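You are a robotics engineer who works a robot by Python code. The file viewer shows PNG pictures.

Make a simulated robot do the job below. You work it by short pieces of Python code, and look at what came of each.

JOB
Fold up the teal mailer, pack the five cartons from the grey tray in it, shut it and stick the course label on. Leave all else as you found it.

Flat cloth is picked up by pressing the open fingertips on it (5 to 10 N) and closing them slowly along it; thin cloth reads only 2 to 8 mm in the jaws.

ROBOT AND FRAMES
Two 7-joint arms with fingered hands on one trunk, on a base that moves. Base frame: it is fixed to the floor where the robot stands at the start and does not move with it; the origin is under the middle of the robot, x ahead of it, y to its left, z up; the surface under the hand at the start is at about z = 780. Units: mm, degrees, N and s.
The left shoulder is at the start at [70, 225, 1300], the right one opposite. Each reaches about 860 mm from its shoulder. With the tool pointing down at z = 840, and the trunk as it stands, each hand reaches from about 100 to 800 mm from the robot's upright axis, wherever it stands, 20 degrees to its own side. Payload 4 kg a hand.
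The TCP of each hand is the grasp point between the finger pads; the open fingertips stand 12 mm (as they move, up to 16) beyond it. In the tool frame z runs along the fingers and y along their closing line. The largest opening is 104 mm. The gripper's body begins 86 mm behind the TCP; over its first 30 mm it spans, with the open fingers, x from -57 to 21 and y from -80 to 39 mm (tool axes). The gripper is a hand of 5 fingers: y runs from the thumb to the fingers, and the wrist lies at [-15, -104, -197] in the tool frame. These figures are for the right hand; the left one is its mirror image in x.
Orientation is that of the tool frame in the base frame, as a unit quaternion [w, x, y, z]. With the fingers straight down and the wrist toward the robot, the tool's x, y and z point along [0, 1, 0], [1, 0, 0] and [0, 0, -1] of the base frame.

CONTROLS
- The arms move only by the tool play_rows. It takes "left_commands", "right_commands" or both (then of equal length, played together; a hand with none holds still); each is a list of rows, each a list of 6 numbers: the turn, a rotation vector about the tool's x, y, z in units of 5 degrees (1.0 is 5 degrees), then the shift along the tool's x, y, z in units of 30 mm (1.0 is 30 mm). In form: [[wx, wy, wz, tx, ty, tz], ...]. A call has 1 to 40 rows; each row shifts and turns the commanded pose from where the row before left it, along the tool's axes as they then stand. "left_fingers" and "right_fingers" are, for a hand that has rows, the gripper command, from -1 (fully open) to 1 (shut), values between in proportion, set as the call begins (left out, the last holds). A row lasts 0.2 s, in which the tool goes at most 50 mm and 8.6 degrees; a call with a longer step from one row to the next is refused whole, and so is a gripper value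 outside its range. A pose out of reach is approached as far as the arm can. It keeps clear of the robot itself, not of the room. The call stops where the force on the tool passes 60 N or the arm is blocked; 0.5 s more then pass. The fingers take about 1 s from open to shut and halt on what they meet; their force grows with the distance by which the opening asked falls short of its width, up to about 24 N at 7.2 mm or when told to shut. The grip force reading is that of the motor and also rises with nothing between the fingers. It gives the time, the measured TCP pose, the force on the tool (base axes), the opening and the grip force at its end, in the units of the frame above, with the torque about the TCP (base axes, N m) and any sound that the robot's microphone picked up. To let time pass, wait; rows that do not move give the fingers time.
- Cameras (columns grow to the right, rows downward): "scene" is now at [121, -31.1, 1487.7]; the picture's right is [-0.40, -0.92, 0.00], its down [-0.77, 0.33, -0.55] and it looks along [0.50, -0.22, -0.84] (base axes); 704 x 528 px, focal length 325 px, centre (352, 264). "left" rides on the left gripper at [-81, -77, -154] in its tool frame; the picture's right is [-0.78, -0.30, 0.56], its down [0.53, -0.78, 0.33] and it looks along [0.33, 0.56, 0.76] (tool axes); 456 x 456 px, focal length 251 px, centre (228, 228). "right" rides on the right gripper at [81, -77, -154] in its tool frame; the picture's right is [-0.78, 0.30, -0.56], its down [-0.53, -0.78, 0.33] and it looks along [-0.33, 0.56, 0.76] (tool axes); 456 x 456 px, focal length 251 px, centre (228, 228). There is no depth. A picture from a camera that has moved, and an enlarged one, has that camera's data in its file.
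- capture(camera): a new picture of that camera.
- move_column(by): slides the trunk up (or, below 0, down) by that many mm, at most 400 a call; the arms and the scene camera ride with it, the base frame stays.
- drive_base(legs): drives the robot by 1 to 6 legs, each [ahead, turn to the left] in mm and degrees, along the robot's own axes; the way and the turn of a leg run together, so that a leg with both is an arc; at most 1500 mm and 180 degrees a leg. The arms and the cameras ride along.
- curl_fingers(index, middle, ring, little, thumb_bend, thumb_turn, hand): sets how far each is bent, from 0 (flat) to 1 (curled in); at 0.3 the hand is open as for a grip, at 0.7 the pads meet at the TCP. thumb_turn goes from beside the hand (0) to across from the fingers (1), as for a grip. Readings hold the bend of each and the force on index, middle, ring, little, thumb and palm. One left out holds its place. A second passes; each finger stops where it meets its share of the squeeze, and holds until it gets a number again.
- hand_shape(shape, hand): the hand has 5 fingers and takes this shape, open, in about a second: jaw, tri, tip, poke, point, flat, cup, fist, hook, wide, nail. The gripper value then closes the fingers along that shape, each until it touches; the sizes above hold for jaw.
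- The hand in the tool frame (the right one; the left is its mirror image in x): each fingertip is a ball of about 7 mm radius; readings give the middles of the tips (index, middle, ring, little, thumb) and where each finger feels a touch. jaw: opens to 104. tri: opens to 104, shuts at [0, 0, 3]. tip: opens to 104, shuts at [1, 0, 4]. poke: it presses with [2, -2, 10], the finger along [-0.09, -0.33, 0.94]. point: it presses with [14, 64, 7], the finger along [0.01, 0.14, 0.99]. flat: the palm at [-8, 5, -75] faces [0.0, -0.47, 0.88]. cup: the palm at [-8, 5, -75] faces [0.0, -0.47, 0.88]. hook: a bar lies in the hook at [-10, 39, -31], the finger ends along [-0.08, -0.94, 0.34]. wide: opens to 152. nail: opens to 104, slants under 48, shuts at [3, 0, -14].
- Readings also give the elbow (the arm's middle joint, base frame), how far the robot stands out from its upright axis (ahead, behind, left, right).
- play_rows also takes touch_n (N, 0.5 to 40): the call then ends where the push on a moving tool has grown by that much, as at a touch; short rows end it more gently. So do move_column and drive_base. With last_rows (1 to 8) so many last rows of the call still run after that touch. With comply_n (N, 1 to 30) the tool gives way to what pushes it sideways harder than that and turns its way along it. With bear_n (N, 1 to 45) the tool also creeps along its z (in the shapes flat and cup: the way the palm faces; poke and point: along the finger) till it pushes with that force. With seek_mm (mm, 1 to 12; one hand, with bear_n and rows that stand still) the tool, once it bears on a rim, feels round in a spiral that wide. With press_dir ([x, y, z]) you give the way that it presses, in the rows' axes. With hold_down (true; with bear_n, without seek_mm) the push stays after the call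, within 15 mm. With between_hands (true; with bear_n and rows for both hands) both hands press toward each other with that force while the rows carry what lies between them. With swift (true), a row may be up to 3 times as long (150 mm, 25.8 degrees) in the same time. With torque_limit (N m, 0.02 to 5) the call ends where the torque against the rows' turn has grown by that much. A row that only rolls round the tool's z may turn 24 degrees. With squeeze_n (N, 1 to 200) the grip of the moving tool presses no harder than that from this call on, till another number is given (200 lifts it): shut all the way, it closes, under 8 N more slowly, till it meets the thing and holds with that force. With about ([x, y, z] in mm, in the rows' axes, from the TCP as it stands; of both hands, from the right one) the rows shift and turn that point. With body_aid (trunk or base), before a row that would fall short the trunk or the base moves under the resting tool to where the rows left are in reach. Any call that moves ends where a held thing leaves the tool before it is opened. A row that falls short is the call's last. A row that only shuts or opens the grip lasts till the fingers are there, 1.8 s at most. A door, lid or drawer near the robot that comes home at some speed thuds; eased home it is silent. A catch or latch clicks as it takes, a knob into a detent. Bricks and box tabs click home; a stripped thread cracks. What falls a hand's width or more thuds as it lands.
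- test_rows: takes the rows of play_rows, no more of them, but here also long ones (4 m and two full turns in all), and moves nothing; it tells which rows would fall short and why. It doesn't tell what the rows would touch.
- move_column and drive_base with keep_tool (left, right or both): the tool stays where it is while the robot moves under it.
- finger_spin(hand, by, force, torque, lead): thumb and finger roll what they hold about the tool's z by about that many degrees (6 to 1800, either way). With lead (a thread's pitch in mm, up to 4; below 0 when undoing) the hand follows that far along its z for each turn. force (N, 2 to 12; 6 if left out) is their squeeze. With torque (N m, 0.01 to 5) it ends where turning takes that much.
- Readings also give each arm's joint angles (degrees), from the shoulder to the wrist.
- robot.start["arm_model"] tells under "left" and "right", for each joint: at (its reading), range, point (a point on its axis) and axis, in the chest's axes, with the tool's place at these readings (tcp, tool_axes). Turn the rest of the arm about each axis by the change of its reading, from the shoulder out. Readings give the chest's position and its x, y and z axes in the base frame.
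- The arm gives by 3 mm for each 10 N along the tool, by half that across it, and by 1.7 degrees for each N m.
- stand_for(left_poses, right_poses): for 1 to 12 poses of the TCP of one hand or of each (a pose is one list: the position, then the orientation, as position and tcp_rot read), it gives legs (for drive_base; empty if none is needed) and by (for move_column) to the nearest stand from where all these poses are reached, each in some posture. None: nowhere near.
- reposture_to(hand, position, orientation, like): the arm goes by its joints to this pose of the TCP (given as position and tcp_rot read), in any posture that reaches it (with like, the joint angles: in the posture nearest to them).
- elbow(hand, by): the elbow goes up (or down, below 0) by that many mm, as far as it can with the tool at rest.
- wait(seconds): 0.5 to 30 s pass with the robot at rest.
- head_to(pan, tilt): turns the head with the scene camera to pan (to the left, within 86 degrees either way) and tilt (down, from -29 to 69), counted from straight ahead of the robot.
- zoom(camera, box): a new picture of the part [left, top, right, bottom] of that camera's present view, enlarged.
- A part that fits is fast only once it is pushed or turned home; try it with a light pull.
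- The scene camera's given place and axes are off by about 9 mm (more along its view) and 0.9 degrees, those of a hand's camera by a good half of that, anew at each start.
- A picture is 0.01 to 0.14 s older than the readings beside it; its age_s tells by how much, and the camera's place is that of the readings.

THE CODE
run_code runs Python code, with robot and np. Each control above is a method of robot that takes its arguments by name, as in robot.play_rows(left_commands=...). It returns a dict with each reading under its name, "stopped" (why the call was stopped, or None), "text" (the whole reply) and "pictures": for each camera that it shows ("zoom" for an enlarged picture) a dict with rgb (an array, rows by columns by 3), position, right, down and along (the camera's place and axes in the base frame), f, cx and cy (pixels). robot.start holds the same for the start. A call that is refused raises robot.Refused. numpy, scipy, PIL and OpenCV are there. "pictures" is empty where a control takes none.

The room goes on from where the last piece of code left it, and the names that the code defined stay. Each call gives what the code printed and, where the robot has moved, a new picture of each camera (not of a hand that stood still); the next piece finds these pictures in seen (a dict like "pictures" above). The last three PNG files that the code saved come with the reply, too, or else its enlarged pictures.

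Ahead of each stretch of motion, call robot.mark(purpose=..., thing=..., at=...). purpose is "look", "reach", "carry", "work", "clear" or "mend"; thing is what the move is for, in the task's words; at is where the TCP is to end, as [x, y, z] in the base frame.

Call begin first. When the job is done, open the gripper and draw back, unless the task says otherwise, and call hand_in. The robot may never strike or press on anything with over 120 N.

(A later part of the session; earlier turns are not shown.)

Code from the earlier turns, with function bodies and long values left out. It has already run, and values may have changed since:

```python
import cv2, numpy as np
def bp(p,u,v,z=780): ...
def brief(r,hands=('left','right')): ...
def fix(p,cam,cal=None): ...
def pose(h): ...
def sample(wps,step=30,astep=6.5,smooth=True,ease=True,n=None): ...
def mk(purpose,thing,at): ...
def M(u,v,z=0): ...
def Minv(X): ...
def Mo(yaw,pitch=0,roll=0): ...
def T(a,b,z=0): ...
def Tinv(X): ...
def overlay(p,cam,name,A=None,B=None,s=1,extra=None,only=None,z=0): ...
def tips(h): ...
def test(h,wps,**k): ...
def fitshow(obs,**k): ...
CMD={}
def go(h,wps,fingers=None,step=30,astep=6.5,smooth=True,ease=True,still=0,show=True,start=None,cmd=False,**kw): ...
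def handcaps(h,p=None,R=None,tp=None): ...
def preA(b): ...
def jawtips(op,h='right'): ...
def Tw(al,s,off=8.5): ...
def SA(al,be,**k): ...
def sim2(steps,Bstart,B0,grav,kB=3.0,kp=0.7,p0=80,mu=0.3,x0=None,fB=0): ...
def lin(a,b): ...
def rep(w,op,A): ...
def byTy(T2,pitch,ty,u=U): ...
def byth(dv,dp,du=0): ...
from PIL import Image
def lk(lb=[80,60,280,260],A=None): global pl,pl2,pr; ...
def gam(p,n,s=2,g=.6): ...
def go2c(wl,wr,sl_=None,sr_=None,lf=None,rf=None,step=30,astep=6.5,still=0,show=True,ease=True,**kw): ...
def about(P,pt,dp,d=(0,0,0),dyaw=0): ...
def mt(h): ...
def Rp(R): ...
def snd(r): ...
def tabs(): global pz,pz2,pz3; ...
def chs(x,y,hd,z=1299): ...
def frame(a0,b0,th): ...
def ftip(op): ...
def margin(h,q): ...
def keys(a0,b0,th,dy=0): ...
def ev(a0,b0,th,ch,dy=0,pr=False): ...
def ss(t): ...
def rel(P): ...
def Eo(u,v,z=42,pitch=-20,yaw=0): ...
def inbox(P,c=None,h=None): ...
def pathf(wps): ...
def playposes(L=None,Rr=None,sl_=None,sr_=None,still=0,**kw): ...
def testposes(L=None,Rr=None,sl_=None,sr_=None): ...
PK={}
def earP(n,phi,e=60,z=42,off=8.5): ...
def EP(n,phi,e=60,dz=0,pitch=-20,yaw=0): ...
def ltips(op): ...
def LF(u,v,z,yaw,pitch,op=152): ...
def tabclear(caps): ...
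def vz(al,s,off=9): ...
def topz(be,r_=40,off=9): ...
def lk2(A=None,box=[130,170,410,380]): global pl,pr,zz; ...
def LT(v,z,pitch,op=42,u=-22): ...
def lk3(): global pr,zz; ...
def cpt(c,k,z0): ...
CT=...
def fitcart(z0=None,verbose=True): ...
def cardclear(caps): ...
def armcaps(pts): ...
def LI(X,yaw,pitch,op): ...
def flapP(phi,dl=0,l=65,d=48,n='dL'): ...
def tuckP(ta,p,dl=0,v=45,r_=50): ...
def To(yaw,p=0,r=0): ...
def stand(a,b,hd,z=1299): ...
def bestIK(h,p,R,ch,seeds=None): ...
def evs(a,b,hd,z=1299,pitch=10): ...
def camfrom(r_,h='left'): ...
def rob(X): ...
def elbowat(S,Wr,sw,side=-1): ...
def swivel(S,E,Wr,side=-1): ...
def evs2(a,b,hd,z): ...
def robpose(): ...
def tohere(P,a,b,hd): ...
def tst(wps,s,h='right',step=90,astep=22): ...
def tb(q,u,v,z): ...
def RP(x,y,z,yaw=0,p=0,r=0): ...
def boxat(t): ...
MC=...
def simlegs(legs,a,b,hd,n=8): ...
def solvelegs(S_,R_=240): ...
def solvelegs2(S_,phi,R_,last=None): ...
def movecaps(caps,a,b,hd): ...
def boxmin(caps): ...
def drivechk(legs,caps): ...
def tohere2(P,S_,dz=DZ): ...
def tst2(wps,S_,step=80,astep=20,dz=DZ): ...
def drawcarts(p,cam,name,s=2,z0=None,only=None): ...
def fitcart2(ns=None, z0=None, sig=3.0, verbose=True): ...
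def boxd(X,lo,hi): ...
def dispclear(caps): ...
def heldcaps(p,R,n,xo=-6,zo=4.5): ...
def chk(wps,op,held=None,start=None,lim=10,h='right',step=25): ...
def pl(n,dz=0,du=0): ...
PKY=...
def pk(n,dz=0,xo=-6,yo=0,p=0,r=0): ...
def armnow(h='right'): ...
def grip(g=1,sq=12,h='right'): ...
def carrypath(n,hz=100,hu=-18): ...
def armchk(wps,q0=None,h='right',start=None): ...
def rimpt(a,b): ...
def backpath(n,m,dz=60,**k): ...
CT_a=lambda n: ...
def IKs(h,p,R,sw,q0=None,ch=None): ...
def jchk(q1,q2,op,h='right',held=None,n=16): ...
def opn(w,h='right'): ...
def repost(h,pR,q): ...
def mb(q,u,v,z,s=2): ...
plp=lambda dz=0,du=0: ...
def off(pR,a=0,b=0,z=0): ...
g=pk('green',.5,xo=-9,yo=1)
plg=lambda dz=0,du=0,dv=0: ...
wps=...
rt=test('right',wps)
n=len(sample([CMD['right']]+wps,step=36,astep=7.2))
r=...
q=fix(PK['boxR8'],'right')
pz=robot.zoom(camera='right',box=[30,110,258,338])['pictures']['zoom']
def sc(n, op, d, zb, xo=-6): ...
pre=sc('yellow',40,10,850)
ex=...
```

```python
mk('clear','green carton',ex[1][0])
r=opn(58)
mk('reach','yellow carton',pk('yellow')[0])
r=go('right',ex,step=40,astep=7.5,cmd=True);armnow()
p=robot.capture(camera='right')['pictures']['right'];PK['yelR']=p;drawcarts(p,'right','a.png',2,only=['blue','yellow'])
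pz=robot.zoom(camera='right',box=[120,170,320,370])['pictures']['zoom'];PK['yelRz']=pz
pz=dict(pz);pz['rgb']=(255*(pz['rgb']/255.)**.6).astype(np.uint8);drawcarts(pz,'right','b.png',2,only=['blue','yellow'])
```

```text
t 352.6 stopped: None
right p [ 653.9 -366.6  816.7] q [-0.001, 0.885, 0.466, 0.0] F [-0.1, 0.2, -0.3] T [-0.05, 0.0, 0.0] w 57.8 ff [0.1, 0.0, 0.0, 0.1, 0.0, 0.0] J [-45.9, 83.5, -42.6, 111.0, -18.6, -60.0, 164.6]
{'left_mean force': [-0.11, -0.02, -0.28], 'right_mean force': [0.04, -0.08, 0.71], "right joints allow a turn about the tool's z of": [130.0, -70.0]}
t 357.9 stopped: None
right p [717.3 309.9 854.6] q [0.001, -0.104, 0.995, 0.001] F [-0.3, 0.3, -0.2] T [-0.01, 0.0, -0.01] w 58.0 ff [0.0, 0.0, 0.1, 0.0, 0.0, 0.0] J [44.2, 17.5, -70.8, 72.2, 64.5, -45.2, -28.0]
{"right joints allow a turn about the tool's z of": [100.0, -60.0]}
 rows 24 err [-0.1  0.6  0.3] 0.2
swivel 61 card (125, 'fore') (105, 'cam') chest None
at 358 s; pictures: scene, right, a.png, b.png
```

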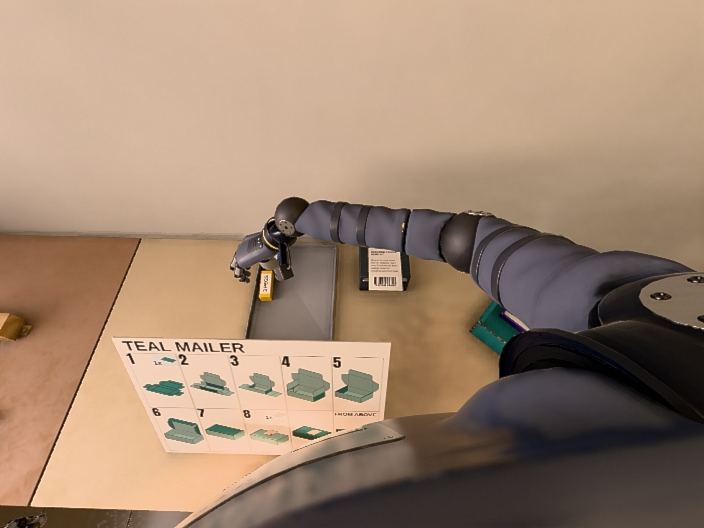

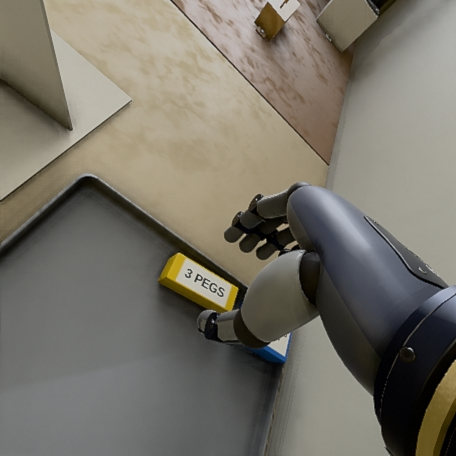

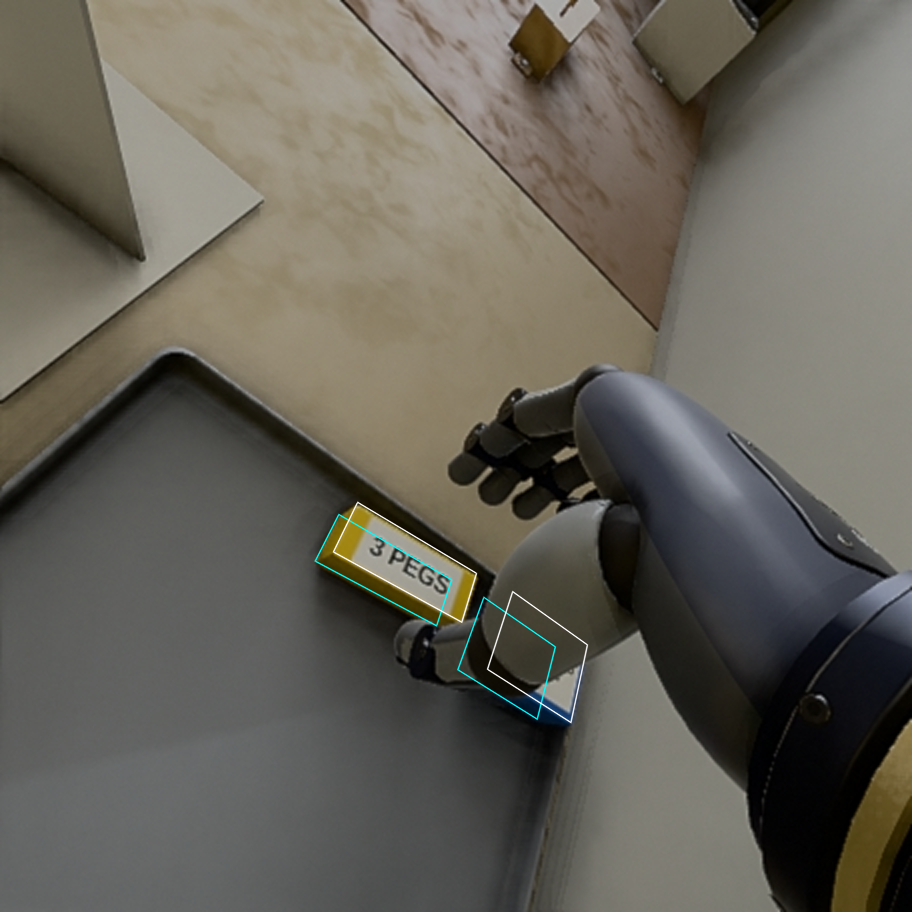

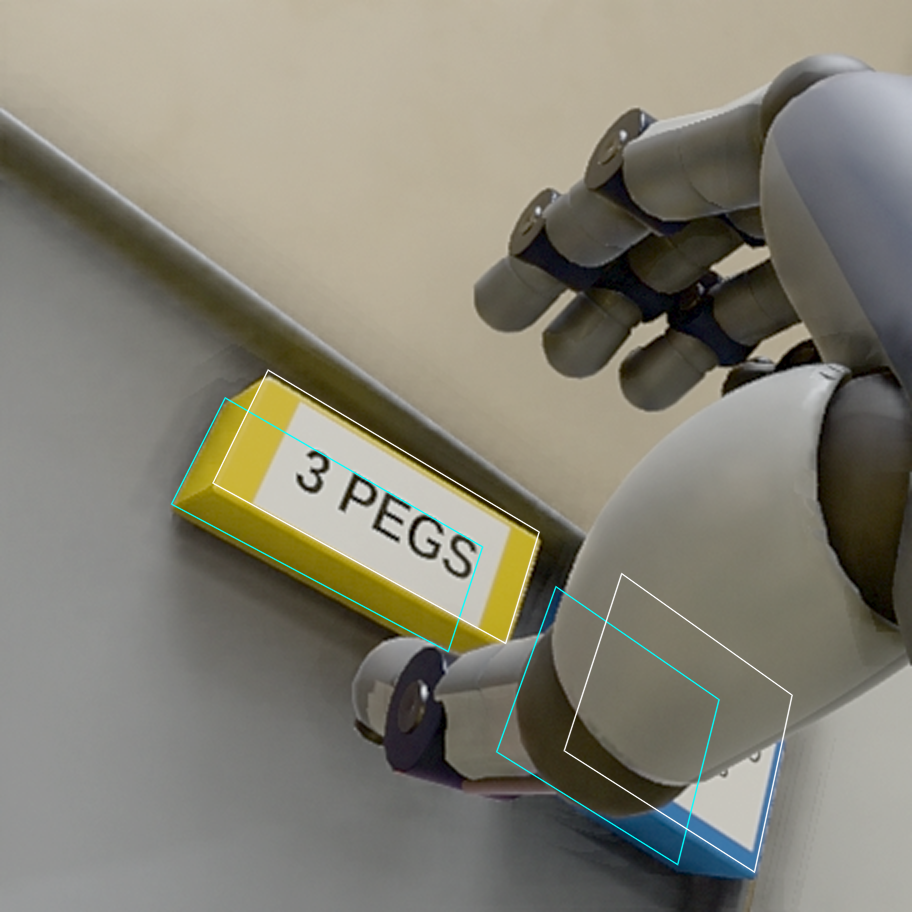

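```python
q1=fix(PK['yelRz'],'right');q2_=fix(PK['purR'],'right');q3=fix(PK['trayS3'],'scene')
def tbf(q,u,v,z): return Tinv(bp(q,u/2,v/2,z)).round(1)[:2].tolist()
for z in(794,797,800,803):
    print(z,tbf(q1,0,108,z),tbf(q1,300,326,z),tbf(q1,583,537,z),'|',tbf(q2_,0,567,z),tbf(q2_,205,368,z),'|',tbf(q3,193,985,z),tbf(q3,272,560,z),tbf(q3,335,250,z))
print([Tinv(cpt(CT[n],k,784)).round(1).tolist() for n in('yellow','blue') for k in((-1,1,1),(1,1,1))])
p=PK['purR'];Image.fromarray(p['rgb'][150:320,0:170]).resize((1020,1020),Image.BICUBIC).point(lambda v:min(255,int(255*(v/255)**.55))).save('a.png')
```

```text
794 [352.4, 869.6] [428.0, 869.0] [514.2, 867.2] | [460.2, 870.4] [567.9, 869.3] | [333.0, 871.4] [442.8, 871.5] [533.5, 870.2]
797 [352.7, 867.9] [427.3, 867.4] [512.4, 865.6] | [459.7, 869.8] [565.8, 868.8] | [332.1, 870.4] [441.4, 870.5] [531.8, 869.2]
800 [353.1, 866.3] [426.7, 865.7] [510.5, 864.0] | [459.2, 869.1] [563.8, 868.2] | [331.2, 869.4] [440.1, 869.5] [530.1, 868.2]
803 [353.4, 864.6] [426.0, 864.1] [508.7, 862.3] | [458.6, 868.5] [561.7, 867.6] | [330.3, 868.4] [438.7, 868.5] [528.3, 867.2]
[[424.0, 849.6, 26.8], [495.1, 854.9, 26.8], [517.7, 857.2, 29.0], [574.9, 857.1, 29.0]]
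at 358 s; pictures: a.png
```

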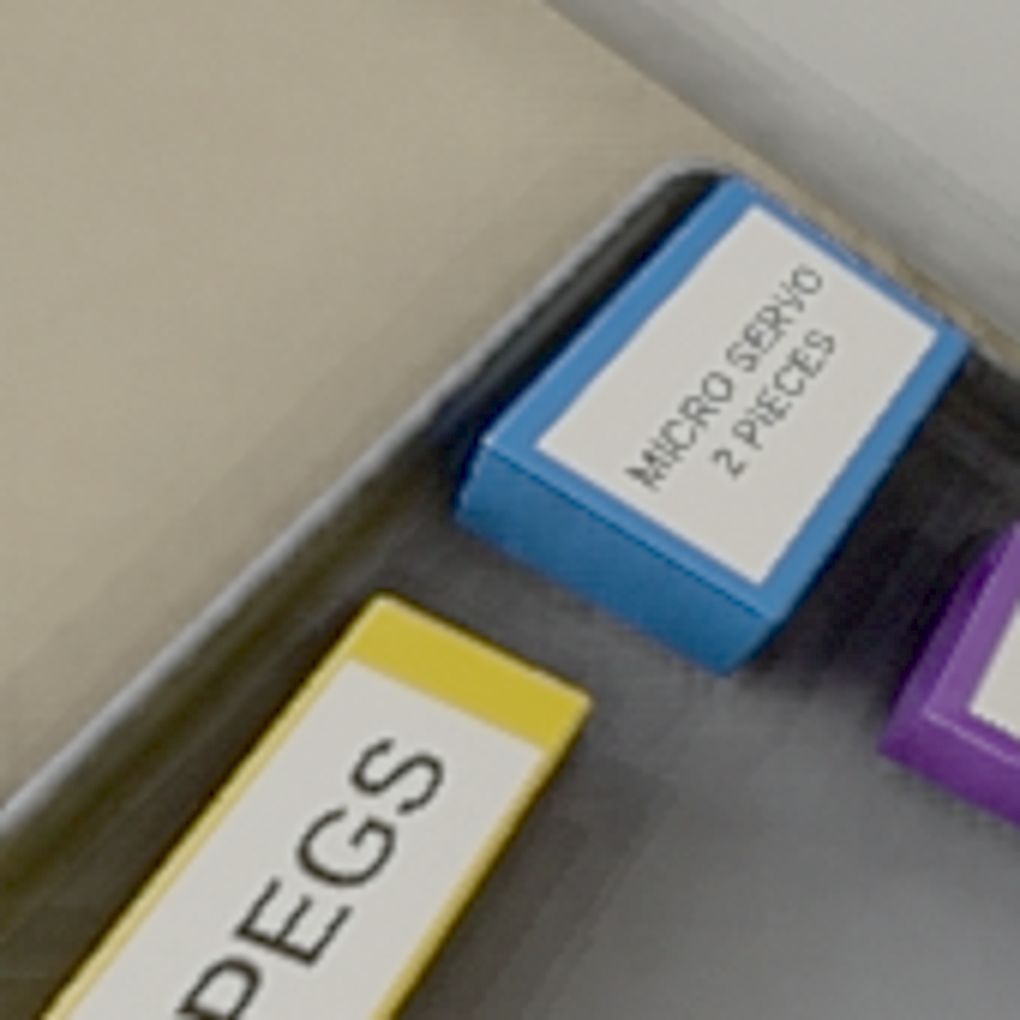

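```python
Ls=[sc('yellow',40,d,z) for d,z in((10.5,842),(11,828),(11,816),(10.5,809),(8.5,804.5),(5.5,801),(2.5,797.5),(0.5,794.5))]
r=playposes(Rr=Ls,right_fingers=1-40/52);print([Tinv(t).round(1).tolist() for t in tips('right')],r.get('right_touch'))
if not r['stopped'] and np.abs(r['right_wrist_force']).max()<3 and max(r['right_finger forces'])<1.5: grip()
```

```text
right p [720.0, 299.9, 798.9] F [-0.9, -0.5, -0.1] T [-0.01, -0.01, 0.0] w 38.8 ff [0.0, 0.0, 0.0, 0.0, 0.0, 0.1] J [ 41.  15. -70.  62.  68. -40. -38.] err [ 0.7 -0.1  0.1] 0.1
t 359.8 stopped None heard None
[[448.3, 851.9, 15.1], [465.2, 853.1, 14.3], [481.0, 854.8, 19.3], [496.8, 857.2, 31.2], [458.2, 796.6, 16.1]] None
t 361.3 stopped: None
right p [720. 300. 799.] q [0.001, -0.104, 0.995, 0.0] F [0.5, 0.5, 0.4] T [-0.04, -0.05, 0.01] w 18.3 ff [7.4, 2.2, 1.1, 1.5, 11.8, 0.0] J [40.6, 14.8, -70.5, 62.4, 68.4, -39.9, -38.0]
{'left_mean force': [-0.21, 0.17, -0.33], 'right_mean force': [-0.03, 0.27, 0.01], 'right_touch': [[7.9, 12.6, 5.9], [-10.2, 11.5, 4.0], [-27.8, 10.5, 0.1], [-40.6, 9.7, -9.4], [0.4, -13.9, 2.9]], "right joints allow a turn about the tool's z of": [90.0, -40.0]}
[[5.8, 15.9, 5.8], [-10.9, 17.2, 3.6], [-28.3, 15.9, 0.4], [-43.6, 13.1, -13.0], [1.7, -19.5, 2.9]]
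at 361 s; pictures: scene, right
```

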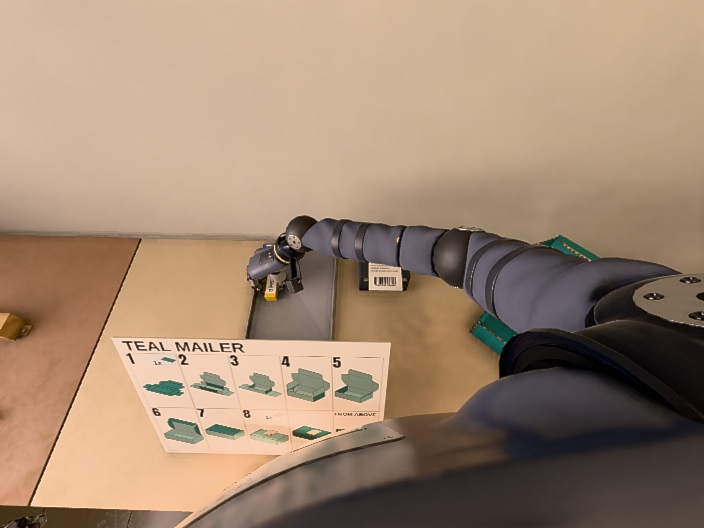

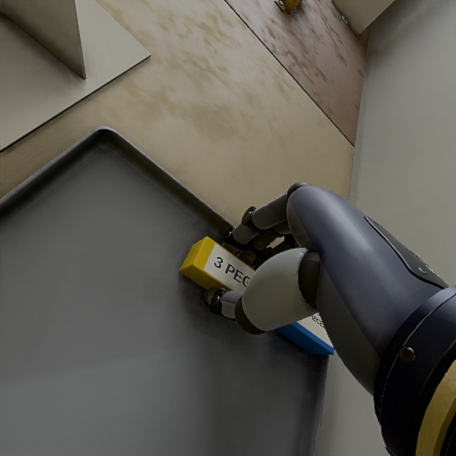

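```python
ply=lambda dz=0,du=0,dv=0:(M(-35+du,51+dv,15.3+dz),Mo(0))
c0=CMD['right']
wps=[off(c0,z=35,b=-3),(T(462,690,118),To(72)),(T(450,500,132),To(33)),(M(-58,175,122),Mo(22)),(M(-36,75,104),Mo(3)),ply(35,0,2),ply()]
chk(wps,26,'yellow',lim=15);armchk(wps);rt=test('right',wps)
n=len(sample([CMD['right']]+wps,step=36,astep=7.2));print(n)
```

```text
n 33 box {'f0d-base': (4, 32), 'f1m-base': (13, 32), 'f1d-base': (4, 32), 'f2d-base': (8, 32), 'thumb-base': (4, 32), 'cart-base': (-1, 32), 'thenar-F': (6, 32), 'thumb-F': (12, 32)} disp (33, 'cart', 9) card (68, 'cam', 12)
arm-card (123, 'fore', 0) arm-box {} swivel,err [(60, 0), (61, 0), (63, 0), (66, 0), (69, 0), (74, 0), (81, 0), (88, 0), (93, 0), (95, 0), (96, 0), (97, 0), (103, 0), (119, 0), (130, 0), (128, 0), (123, 0)] J [-46.  59. -18. 113. -12. -66. 128.]
every row is in reach
26
at 361 s; pictures: scene
```

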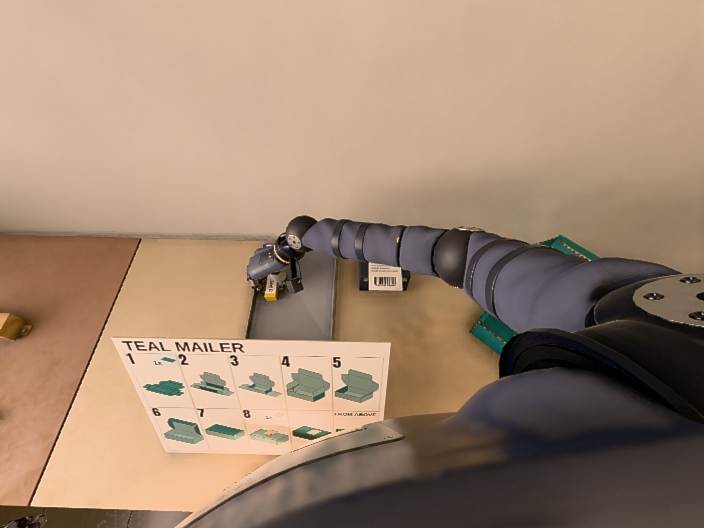

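```python
mk('carry','yellow carton',ply()[0])
r=go('right',wps[:-1]+[ply(12)],step=36,astep=7.2,cmd=True,show=False)
if not r['stopped']:
    r=playposes(Rr=[ply(5),ply()]);print(Minv(pose('right')[0]),r.get('right_touch'))
else: brief(r)
```

```text
right p [683.0, -269.0, 803.0] F [-0.7, -0.5, 14.5] T [-0.29, -0.16, 0.0] w 18.7 ff [6.9, 16.9, 1.4, 0.6, 14.0, 0.0] J [-36.  68. -34. 114. -10. -69. 139.] err [1.1 1.6 4.9] 0.5
t 367.5 stopped None heard None
[-35.   53.   20.2] [[6.5, 11.5, 4.2], [-12.7, 34.1, 0.7], [-27.6, 11.1, -0.2], [-42.1, 10.3, -7.5], [-0.1, -15.1, 2.9]]
at 368 s; pictures: scene, right
```

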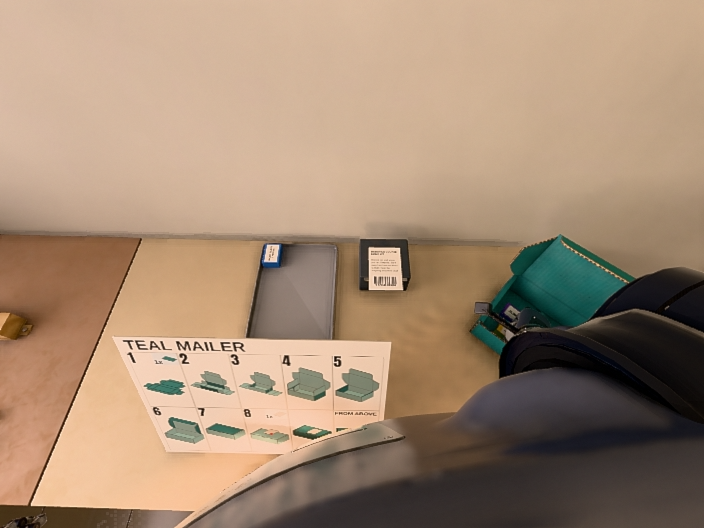

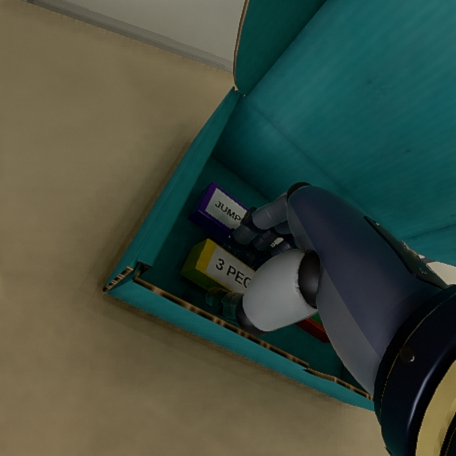

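```python
r=playposes(Rr=[ply(4.5,-3.5,-1),ply(2.5,-6,-1.5),ply(1.2,-6.5,-1.5)],still=1);print(Minv(pose('right')[0]),r.get('right_touch'))
```

```text
right p [676.1, -269.2, 798.3] F [0.0, -0.4, 2.0] T [-0.08, 0.02, -0.02] w 18.4 ff [7.3, 2.7, 1.7, 1.3, 11.9, 0.0] J [-37.  68. -34. 114. -10. -69. 139.] err [ 0.4 -1.  -1. ] 0.1
t 368.5 stopped None heard None
[-40.6  48.9  15.5] [[6.1, 12.3, 3.6], [-10.5, 10.4, 3.3], [-27.4, 10.5, -0.1], [-41.8, 10.9, -7.9], [0.4, -13.5, 2.9]]
at 368 s; pictures: scene, right
```

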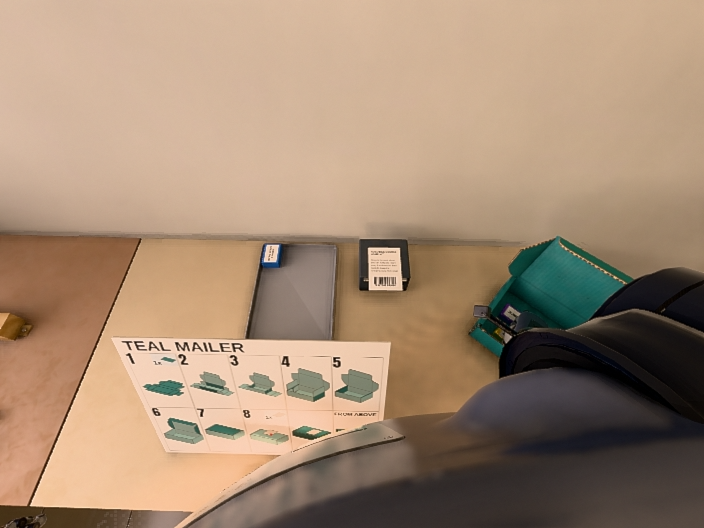

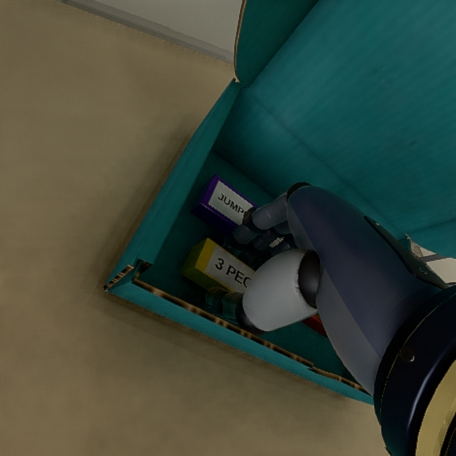

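```python
PK['boxR9']=seen['right'];pz=robot.zoom(camera='scene',box=[450,220,680,392])['pictures']['zoom'];PK['boxS9']=pz
overlay(pz,'scene','a.png',s=2)
p=dict(PK['boxR9']);p['rgb']=(255*(p['rgb']/255.)**.55).astype(np.uint8);overlay(p,'right','b.png',s=2,only=['base','F','B','oL','sL','dL'])
PKY['blue']=90.
pre=off(sc('blue',55,10,850,-12),a=-6)
ex=[(M(-39,50,50),Mo(0)),(M(-42,72,106),Mo(4)),(M(-58,170,122),Mo(25)),(T(450,500,132),To(35)),(T(505,690,120),To(72)),pre]
end=sc('blue',55,-5,795,-12)
chk(ex,34,lim=10);armchk(ex+[end]);test('right',ex+[end])
print(max(max(Tinv(a)[0],Tinv(b)[0])+r_ for a,b,r_,_ in handcaps('right',*end,jawtips(55))))
```

```text
n 31 box {'thumb-F': (8, 0)} disp (40, 'thumb', 21) card (76, 'cam', 15)
arm-card (105, 'upper', 16) arm-box {} swivel,err [(143, 0), (144, 0), (130, 0), (114, 0), (107, 0), (104, 0), (101, 0), (96, 0), (88, 0), (81, 0), (75, 0), (71, 0), (67, 0), (64, 0), (61, 0), (57, 0), (55, 0)] J [ 44.   9. -61.  44.  77. -43. -54.]
every row is in reach
590.280759479684
at 368 s; pictures: scene, a.png, b.png
```

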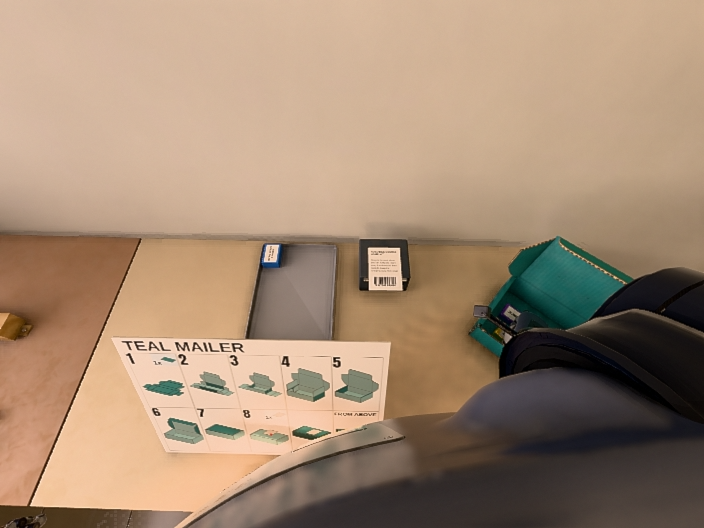

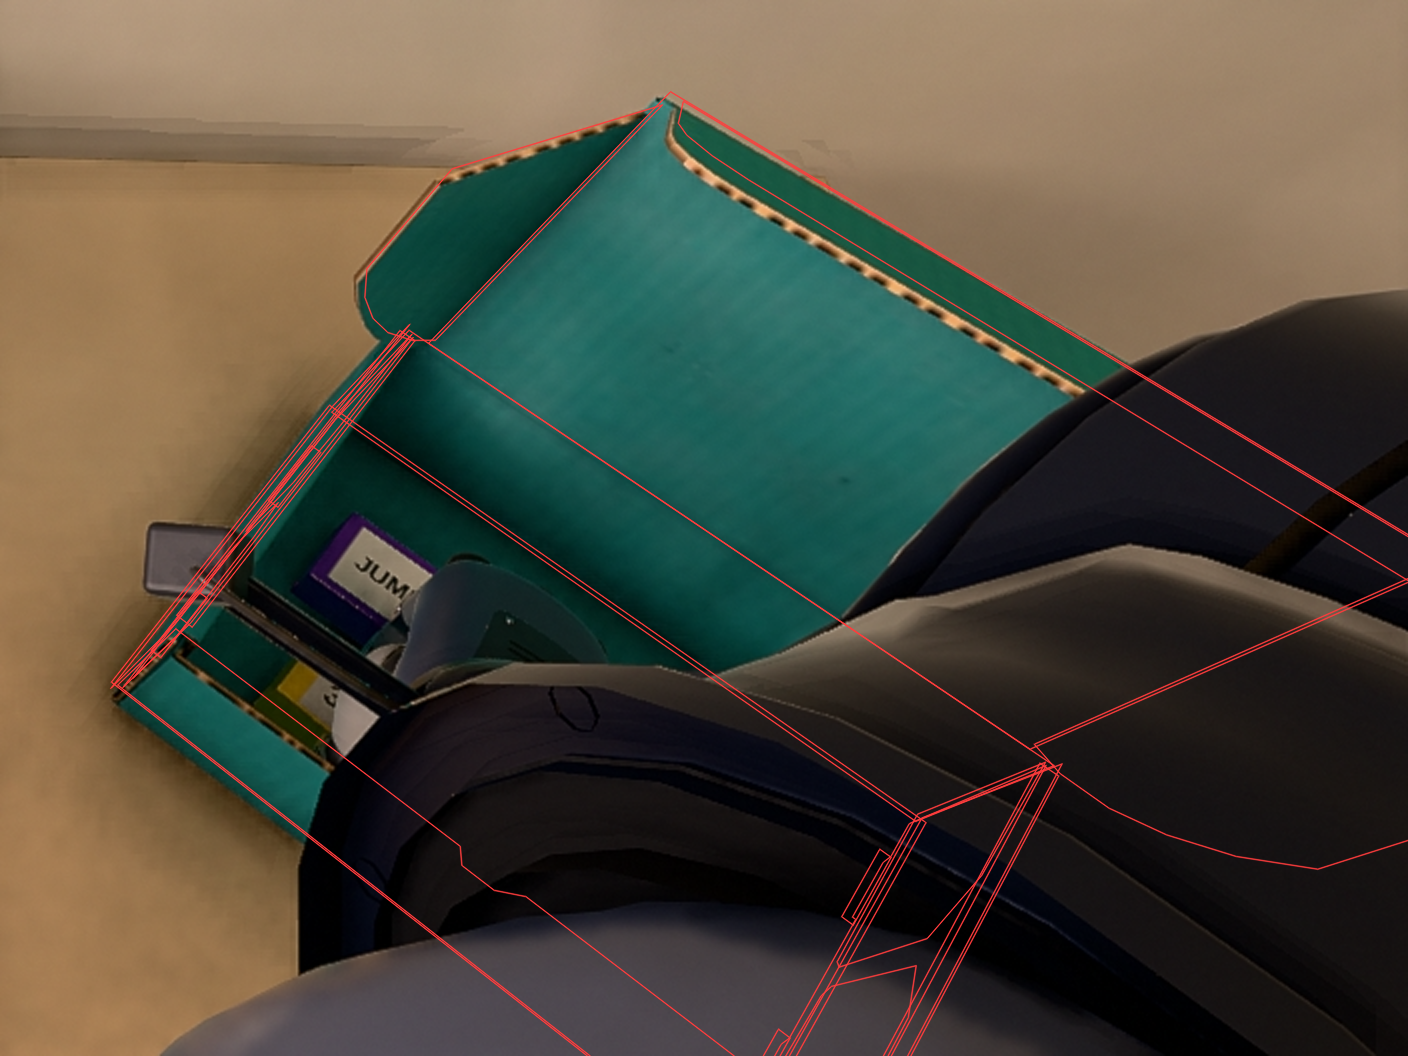

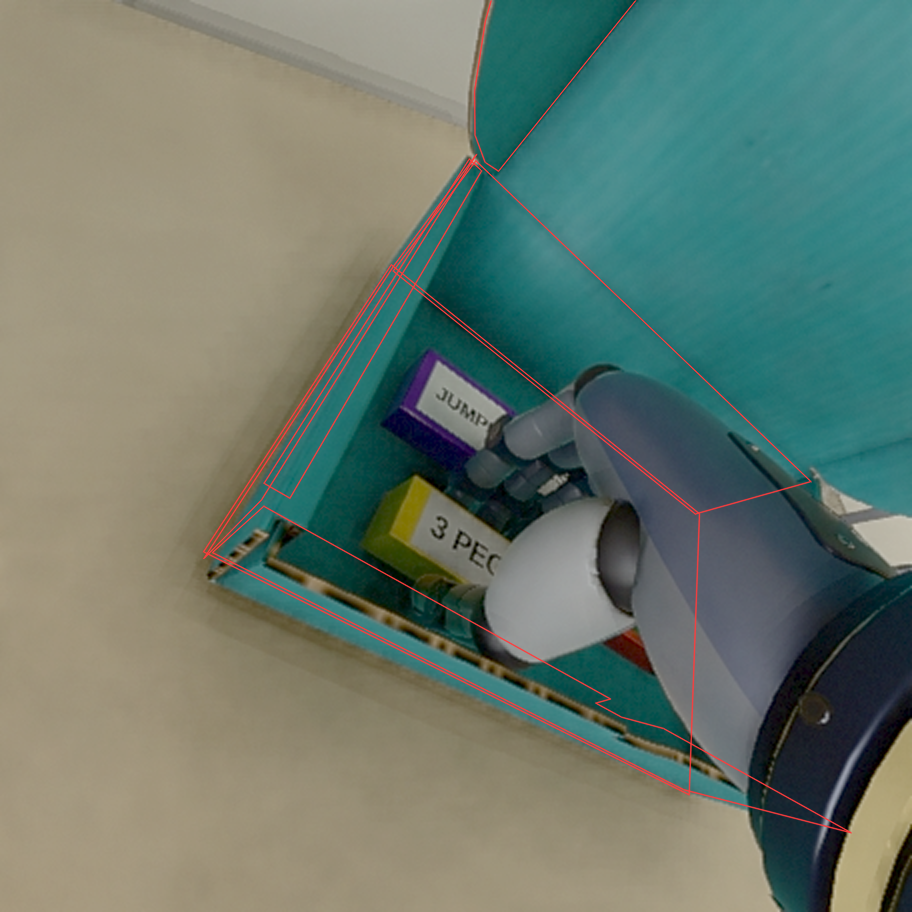

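```python
fitshow([(PK['boxS9'],'scene',{'lidL':(658,98),'baseFL':(117,701),'Lflap1':(439,183),'Lflap2':(355,279)},2),(PK['boxR9'],'right',{'baseFL':(210,579)},2)],free=['lid','dL'])
c0=CMD['right'];print(Minv(c0[0]))
ex=[(c0[0]+[0,0,35],c0[1]),(M(-40,72,106),Mo(4)),(M(-58,170,122),Mo(25)),(T(450,500,132),To(35)),(T(505,690,120),To(72)),pre]
chk(ex,34,lim=10)
mk('clear','yellow carton',ex[1][0])
r=opn(33)
mk('reach','blue carton',end[0])
r=go('right',ex,step=40,astep=7.5,cmd=True);armnow()
pz=robot.zoom(camera='right',box=[120,170,320,370])['pictures']['zoom'];PK['bluRz']=pz
pz=dict(pz);pz['rgb']=(255*(pz['rgb']/255.)**.6).astype(np.uint8);drawcarts(pz,'right','b.png',2,only=['blue'])
```

```text
c [ 679.5 -331.9] h -32.68 z/tilt [782.8   0.    0. ] {'lid': np.float64(-1.8), 'dL': np.float64(53.3)}
{}
moved [-2.3  0.6  0. ] 1.84
[-37.7  51.6  16.5]
n 31 box {} disp (40, 'thumb', 21) card (76, 'cam', 14)
t 369.6 stopped: None
right p [ 676.4 -269.5  797.8] q [-0.001, 0.885, 0.465, 0.0] F [1.5, 0.3, 0.4] T [-0.02, 0.05, 0.0] w 34.6 ff [0.1, 0.3, 0.1, 0.0, 0.9, 0.0] J [-36.7, 67.8, -34.1, 114.1, -10.6, -69.1, 138.8]
{'left_mean force': [0.02, 0.09, -0.06], 'right_mean force': [0.2, -0.15, 0.22], 'right_touch': [None, [-10.9, 44.8, -4.1], None, None, [1.0, -52.5, -51.3]], "right joints allow a turn about the tool's z of": [110.0, -90.0]}
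t 374.7 stopped: None
right p [787.5 315.4 854. ] q [0.001, -0.068, 0.998, 0.001] F [-0.2, -0.4, 1.2] T [-0.03, -0.03, 0.04] w 34.1 ff [0.1, 0.1, 0.0, 0.0, 0.0, 0.1] J [47.2, 14.2, -65.2, 57.8, 72.0, -46.0, -39.3]
{"right joints allow a turn about the tool's z of": [120.0, -30.0]}
 rows 23 err [-2.9 -1.6 -0.3] 0.2
swivel 59 card (133, 'upper') (169, 'cam') chest None
at 375 s; pictures: scene, right, b.png
```

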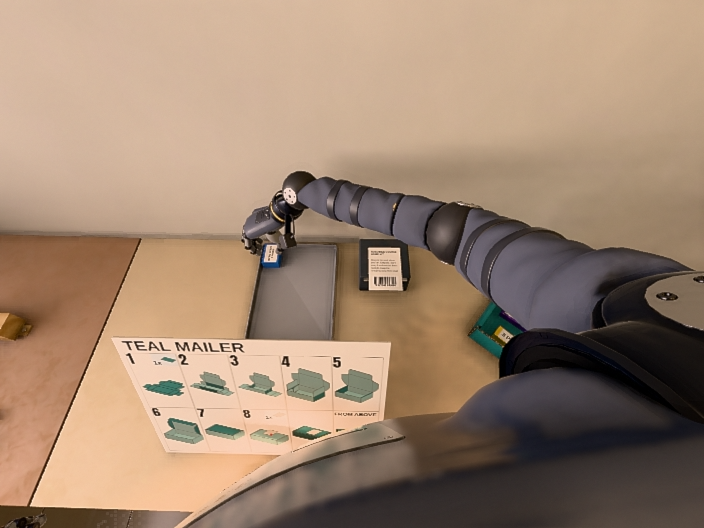

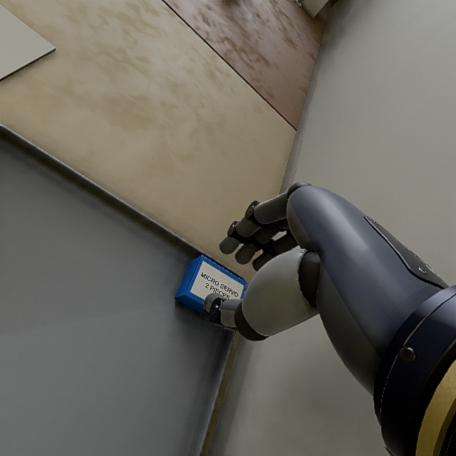

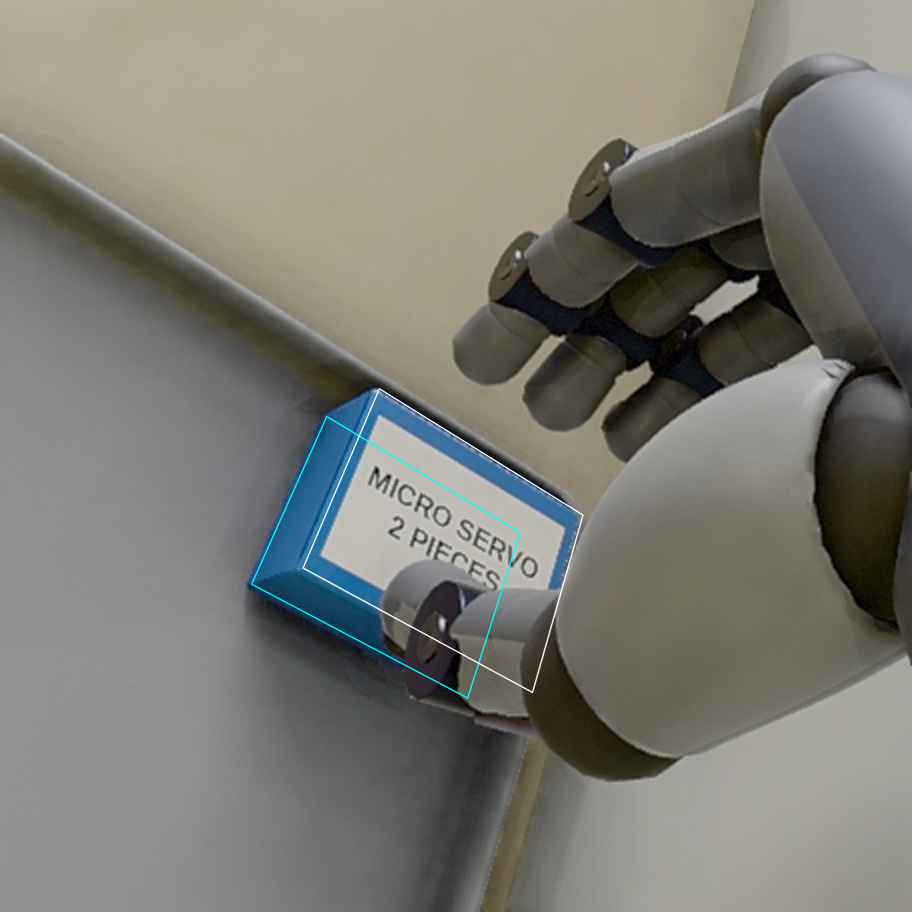

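```python
Ls=[sc('blue',55,d,z,-10) for d,z in((11,843),(11.5,830),(11.5,818),(11,810),(8.5,806.3),(5.5,804.2),(2,802),(-1,799.3),(-4,796.5))]
r=playposes(Rr=Ls,right_fingers=1-55/52);print([Tinv(t).round(1).tolist() for t in tips('right')],r.get('right_touch'))
if not r['stopped'] and np.abs(r['right_wrist_force']).max()<3 and max(r['right_finger forces'])<1.5: grip()
```

```text
right p [801.3, 304.4, 799.5] F [0.4, -0.1, -0.6] T [0.0, -0.02, 0.0] w 54.2 ff [0.0, 0.1, 0.1, 0.1, 0.0, 0.1] J [ 45.   9. -62.  43.  78. -43. -55.] err [ 1.1  0.2 -1.3] 0.1
t 377.0 stopped None heard None
[[531.3, 854.4, 15.4], [548.3, 853.1, 15.8], [564.6, 853.9, 19.8], [580.3, 855.4, 31.4], [536.9, 782.8, 16.0]] None
t 378.4 stopped: None
right p [801.2 304.4 799.3] q [0.0, -0.068, 0.998, 0.0] F [-0.2, 0.3, -0.3] T [-0.02, -0.01, -0.03] w 35.5 ff [6.4, 2.8, 1.6, 0.8, 11.5, 0.0] J [44.7, 9.3, -61.8, 43.2, 77.9, -42.6, -54.7]
{'left_mean force': [0.22, -0.02, 0.16], 'right_mean force': [0.02, -0.12, 0.12], 'right_touch': [[5.4, 19.8, 4.4], [-10.9, 19.2, 4.7], [-28.2, 19.1, -0.2], [-38.7, 18.5, -9.8], [1.1, -22.8, 2.6]], "right joints allow a turn about the tool's z of": [110.0, -20.0]}
[[5.9, 23.8, 3.7], [-11.1, 24.6, 4.3], [-28.1, 24.3, -0.7], [-43.0, 20.7, -12.5], [0.9, -27.5, 2.6]]
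at 378 s; pictures: scene, right
```

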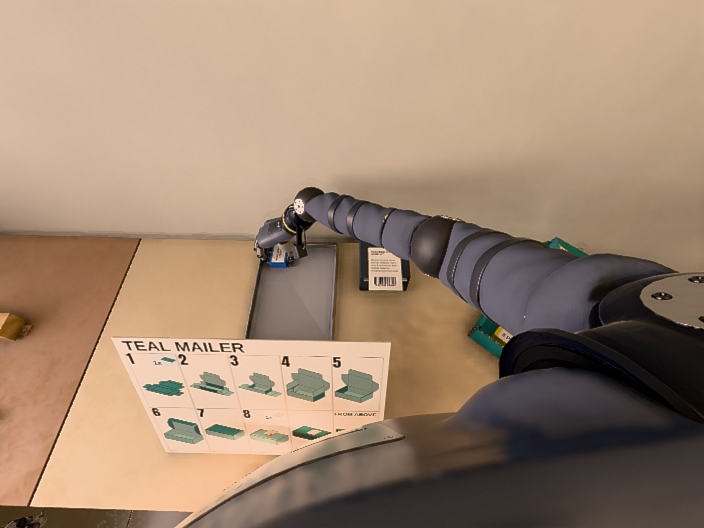

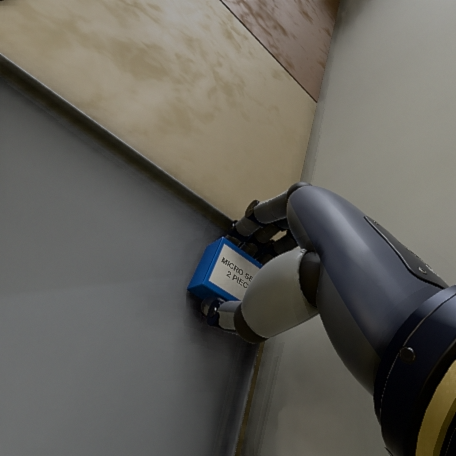

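```python
c0=CMD['right']
wps=[off(c0,z=35,a=-3,b=-2),(T(505,690,120),To(70)),(T(450,500,132),To(33)),(M(-58,172,122),Mo(22)),(M(-14,58,102),Mo(0))]
chk(wps,41,'blue',lim=15);armchk(wps);rt=test('right',wps)
if 'every row' in rt['text']:
    mk('carry','blue carton',M(16,52,35))
    r=go('right',wps,step=38,astep=7.2,cmd=True)
    p=robot.capture(camera='right')['pictures']['right'];PK['boxR10']=p;p=dict(p);p['rgb']=(255*(p['rgb']/255.)**.6).astype(np.uint8);overlay(p,'right','a.png',s=2,only=['base','F','lid','dL','tuck'])
```

```text
n 29 box {} disp (33, 'cart', 8) card (74, 'cam', 15)
arm-card (134, 'fore', 10) arm-box {} swivel,err [(58, 0), (59, 0), (61, 0), (64, 0), (67, 0), (72, 0), (78, 0), (86, 0), (89, 0), (90, 0), (89, 0), (89, 0), (93, 0), (100, 0), (105, 0)] J [-64.  50.  13. 128.  -4. -67. 106.]
every row is in reach
t 383.5 stopped: None
right p [ 698.9 -276.3  886.1] q [0.0, 0.877, 0.48, -0.002] F [-0.3, 0.5, -0.3] T [0.04, -0.01, 0.04] w 34.9 ff [6.7, 3.0, 0.9, 1.3, 11.6, 0.0] J [-42.6, 91.7, -32.5, 128.1, -2.3, -70.0, 152.0]
{'right_touch': [[7.0, 19.1, 3.5], [-11.6, 18.7, 4.5], [-27.0, 18.5, -0.4], [-38.9, 19.2, -8.4], [0.2, -21.5, 3.6]], "right joints allow a turn about the tool's z of": [90.0, -120.0]}
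 rows 23 err [-0.2 -0.7  1.3] 0.2
at 383 s; pictures: scene, right, a.png
```

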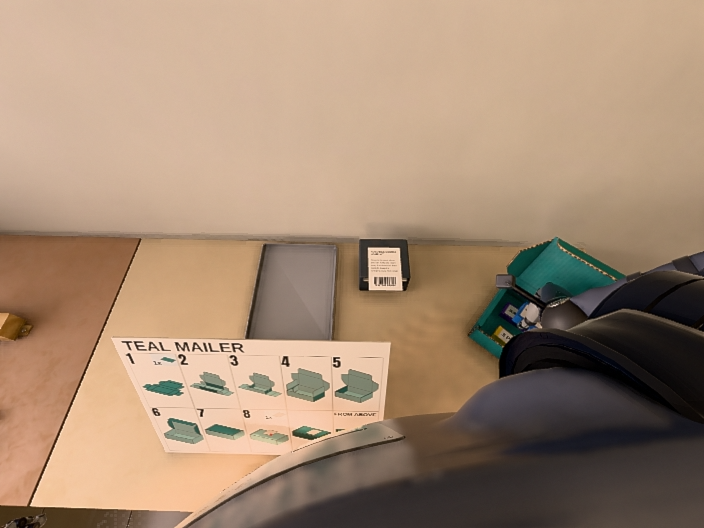

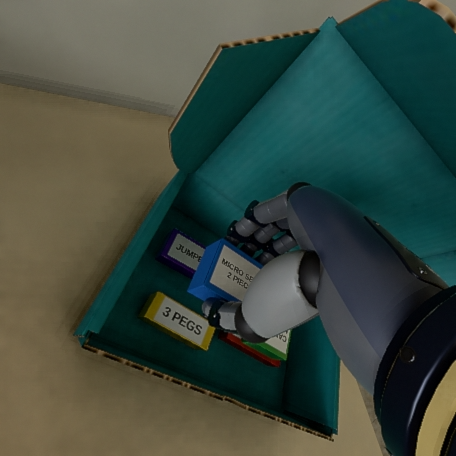

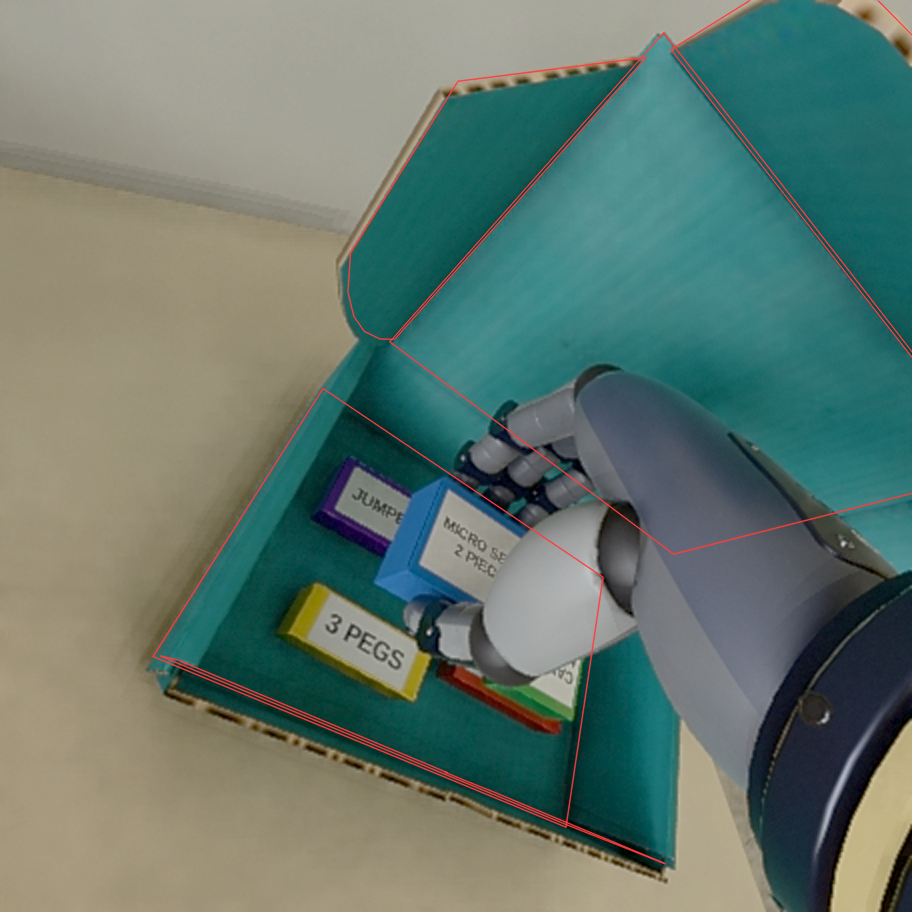

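```python
pz=robot.zoom(camera='scene',box=[450,220,680,392])['pictures']['zoom'];PK['boxS10']=pz
fitshow([(PK['boxR10'],'right',{'lidL':(660,37),'Lflap1':(441,93),'Lflap2':(339,264),'FwallL':(166,690),'FwallR':(667,879),'baseFL':(149,668)},2)],free=['lid','dL','F'])
q=fix(PK['boxR10'],'right')
print('purple top',mb(q,349,458,19.2),mb(q,325,506,19.2),'yellow top',mb(q,317,583,22.8),mb(q,290,629,22.8),mb(q,415,700,22.8))
z=pose('right')[0][2]-MC[2]-15.3
print('TCP',Minv(pose('right')[0]),'blue left end: top back',mb(q,444,478,z+25),'top front',mb(q,409,568,z+25),'bottom front',mb(q,375,581,z))
p=dict(PK['boxR10']);p['rgb']=(255*(p['rgb']/255.)**.6).astype(np.uint8);overlay(p,'right','a.png',s=2,only=['base','F','lid','dL','tuck','sL']);overlay(pz,'scene','b.png',s=2,only=['base','F','lid','dL','tuck','sL'])
```

```text
c [ 677.3 -330.4] h -31.94 z/tilt [782.8   0.   -0. ] {'lid': np.float64(-0.4), 'dL': np.float64(52.6), 'F': np.float64(83.6)}
{'baseFL': (2.8, 0.9)}
moved [-2.2  1.5  0. ] 0.74
purple top [43.8, 94.7] [12.4, 94.4] yellow top [-25.2, 81.6] [-48.8, 83.6] [-54.5, 11.2]
TCP [-10.3  57.4 103.3] blue left end: top back [6.1, 78.0] top front [-31.9, 78.5] bottom front [-32.9, 78.7]
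at 383 s; pictures: a.png, b.png
```

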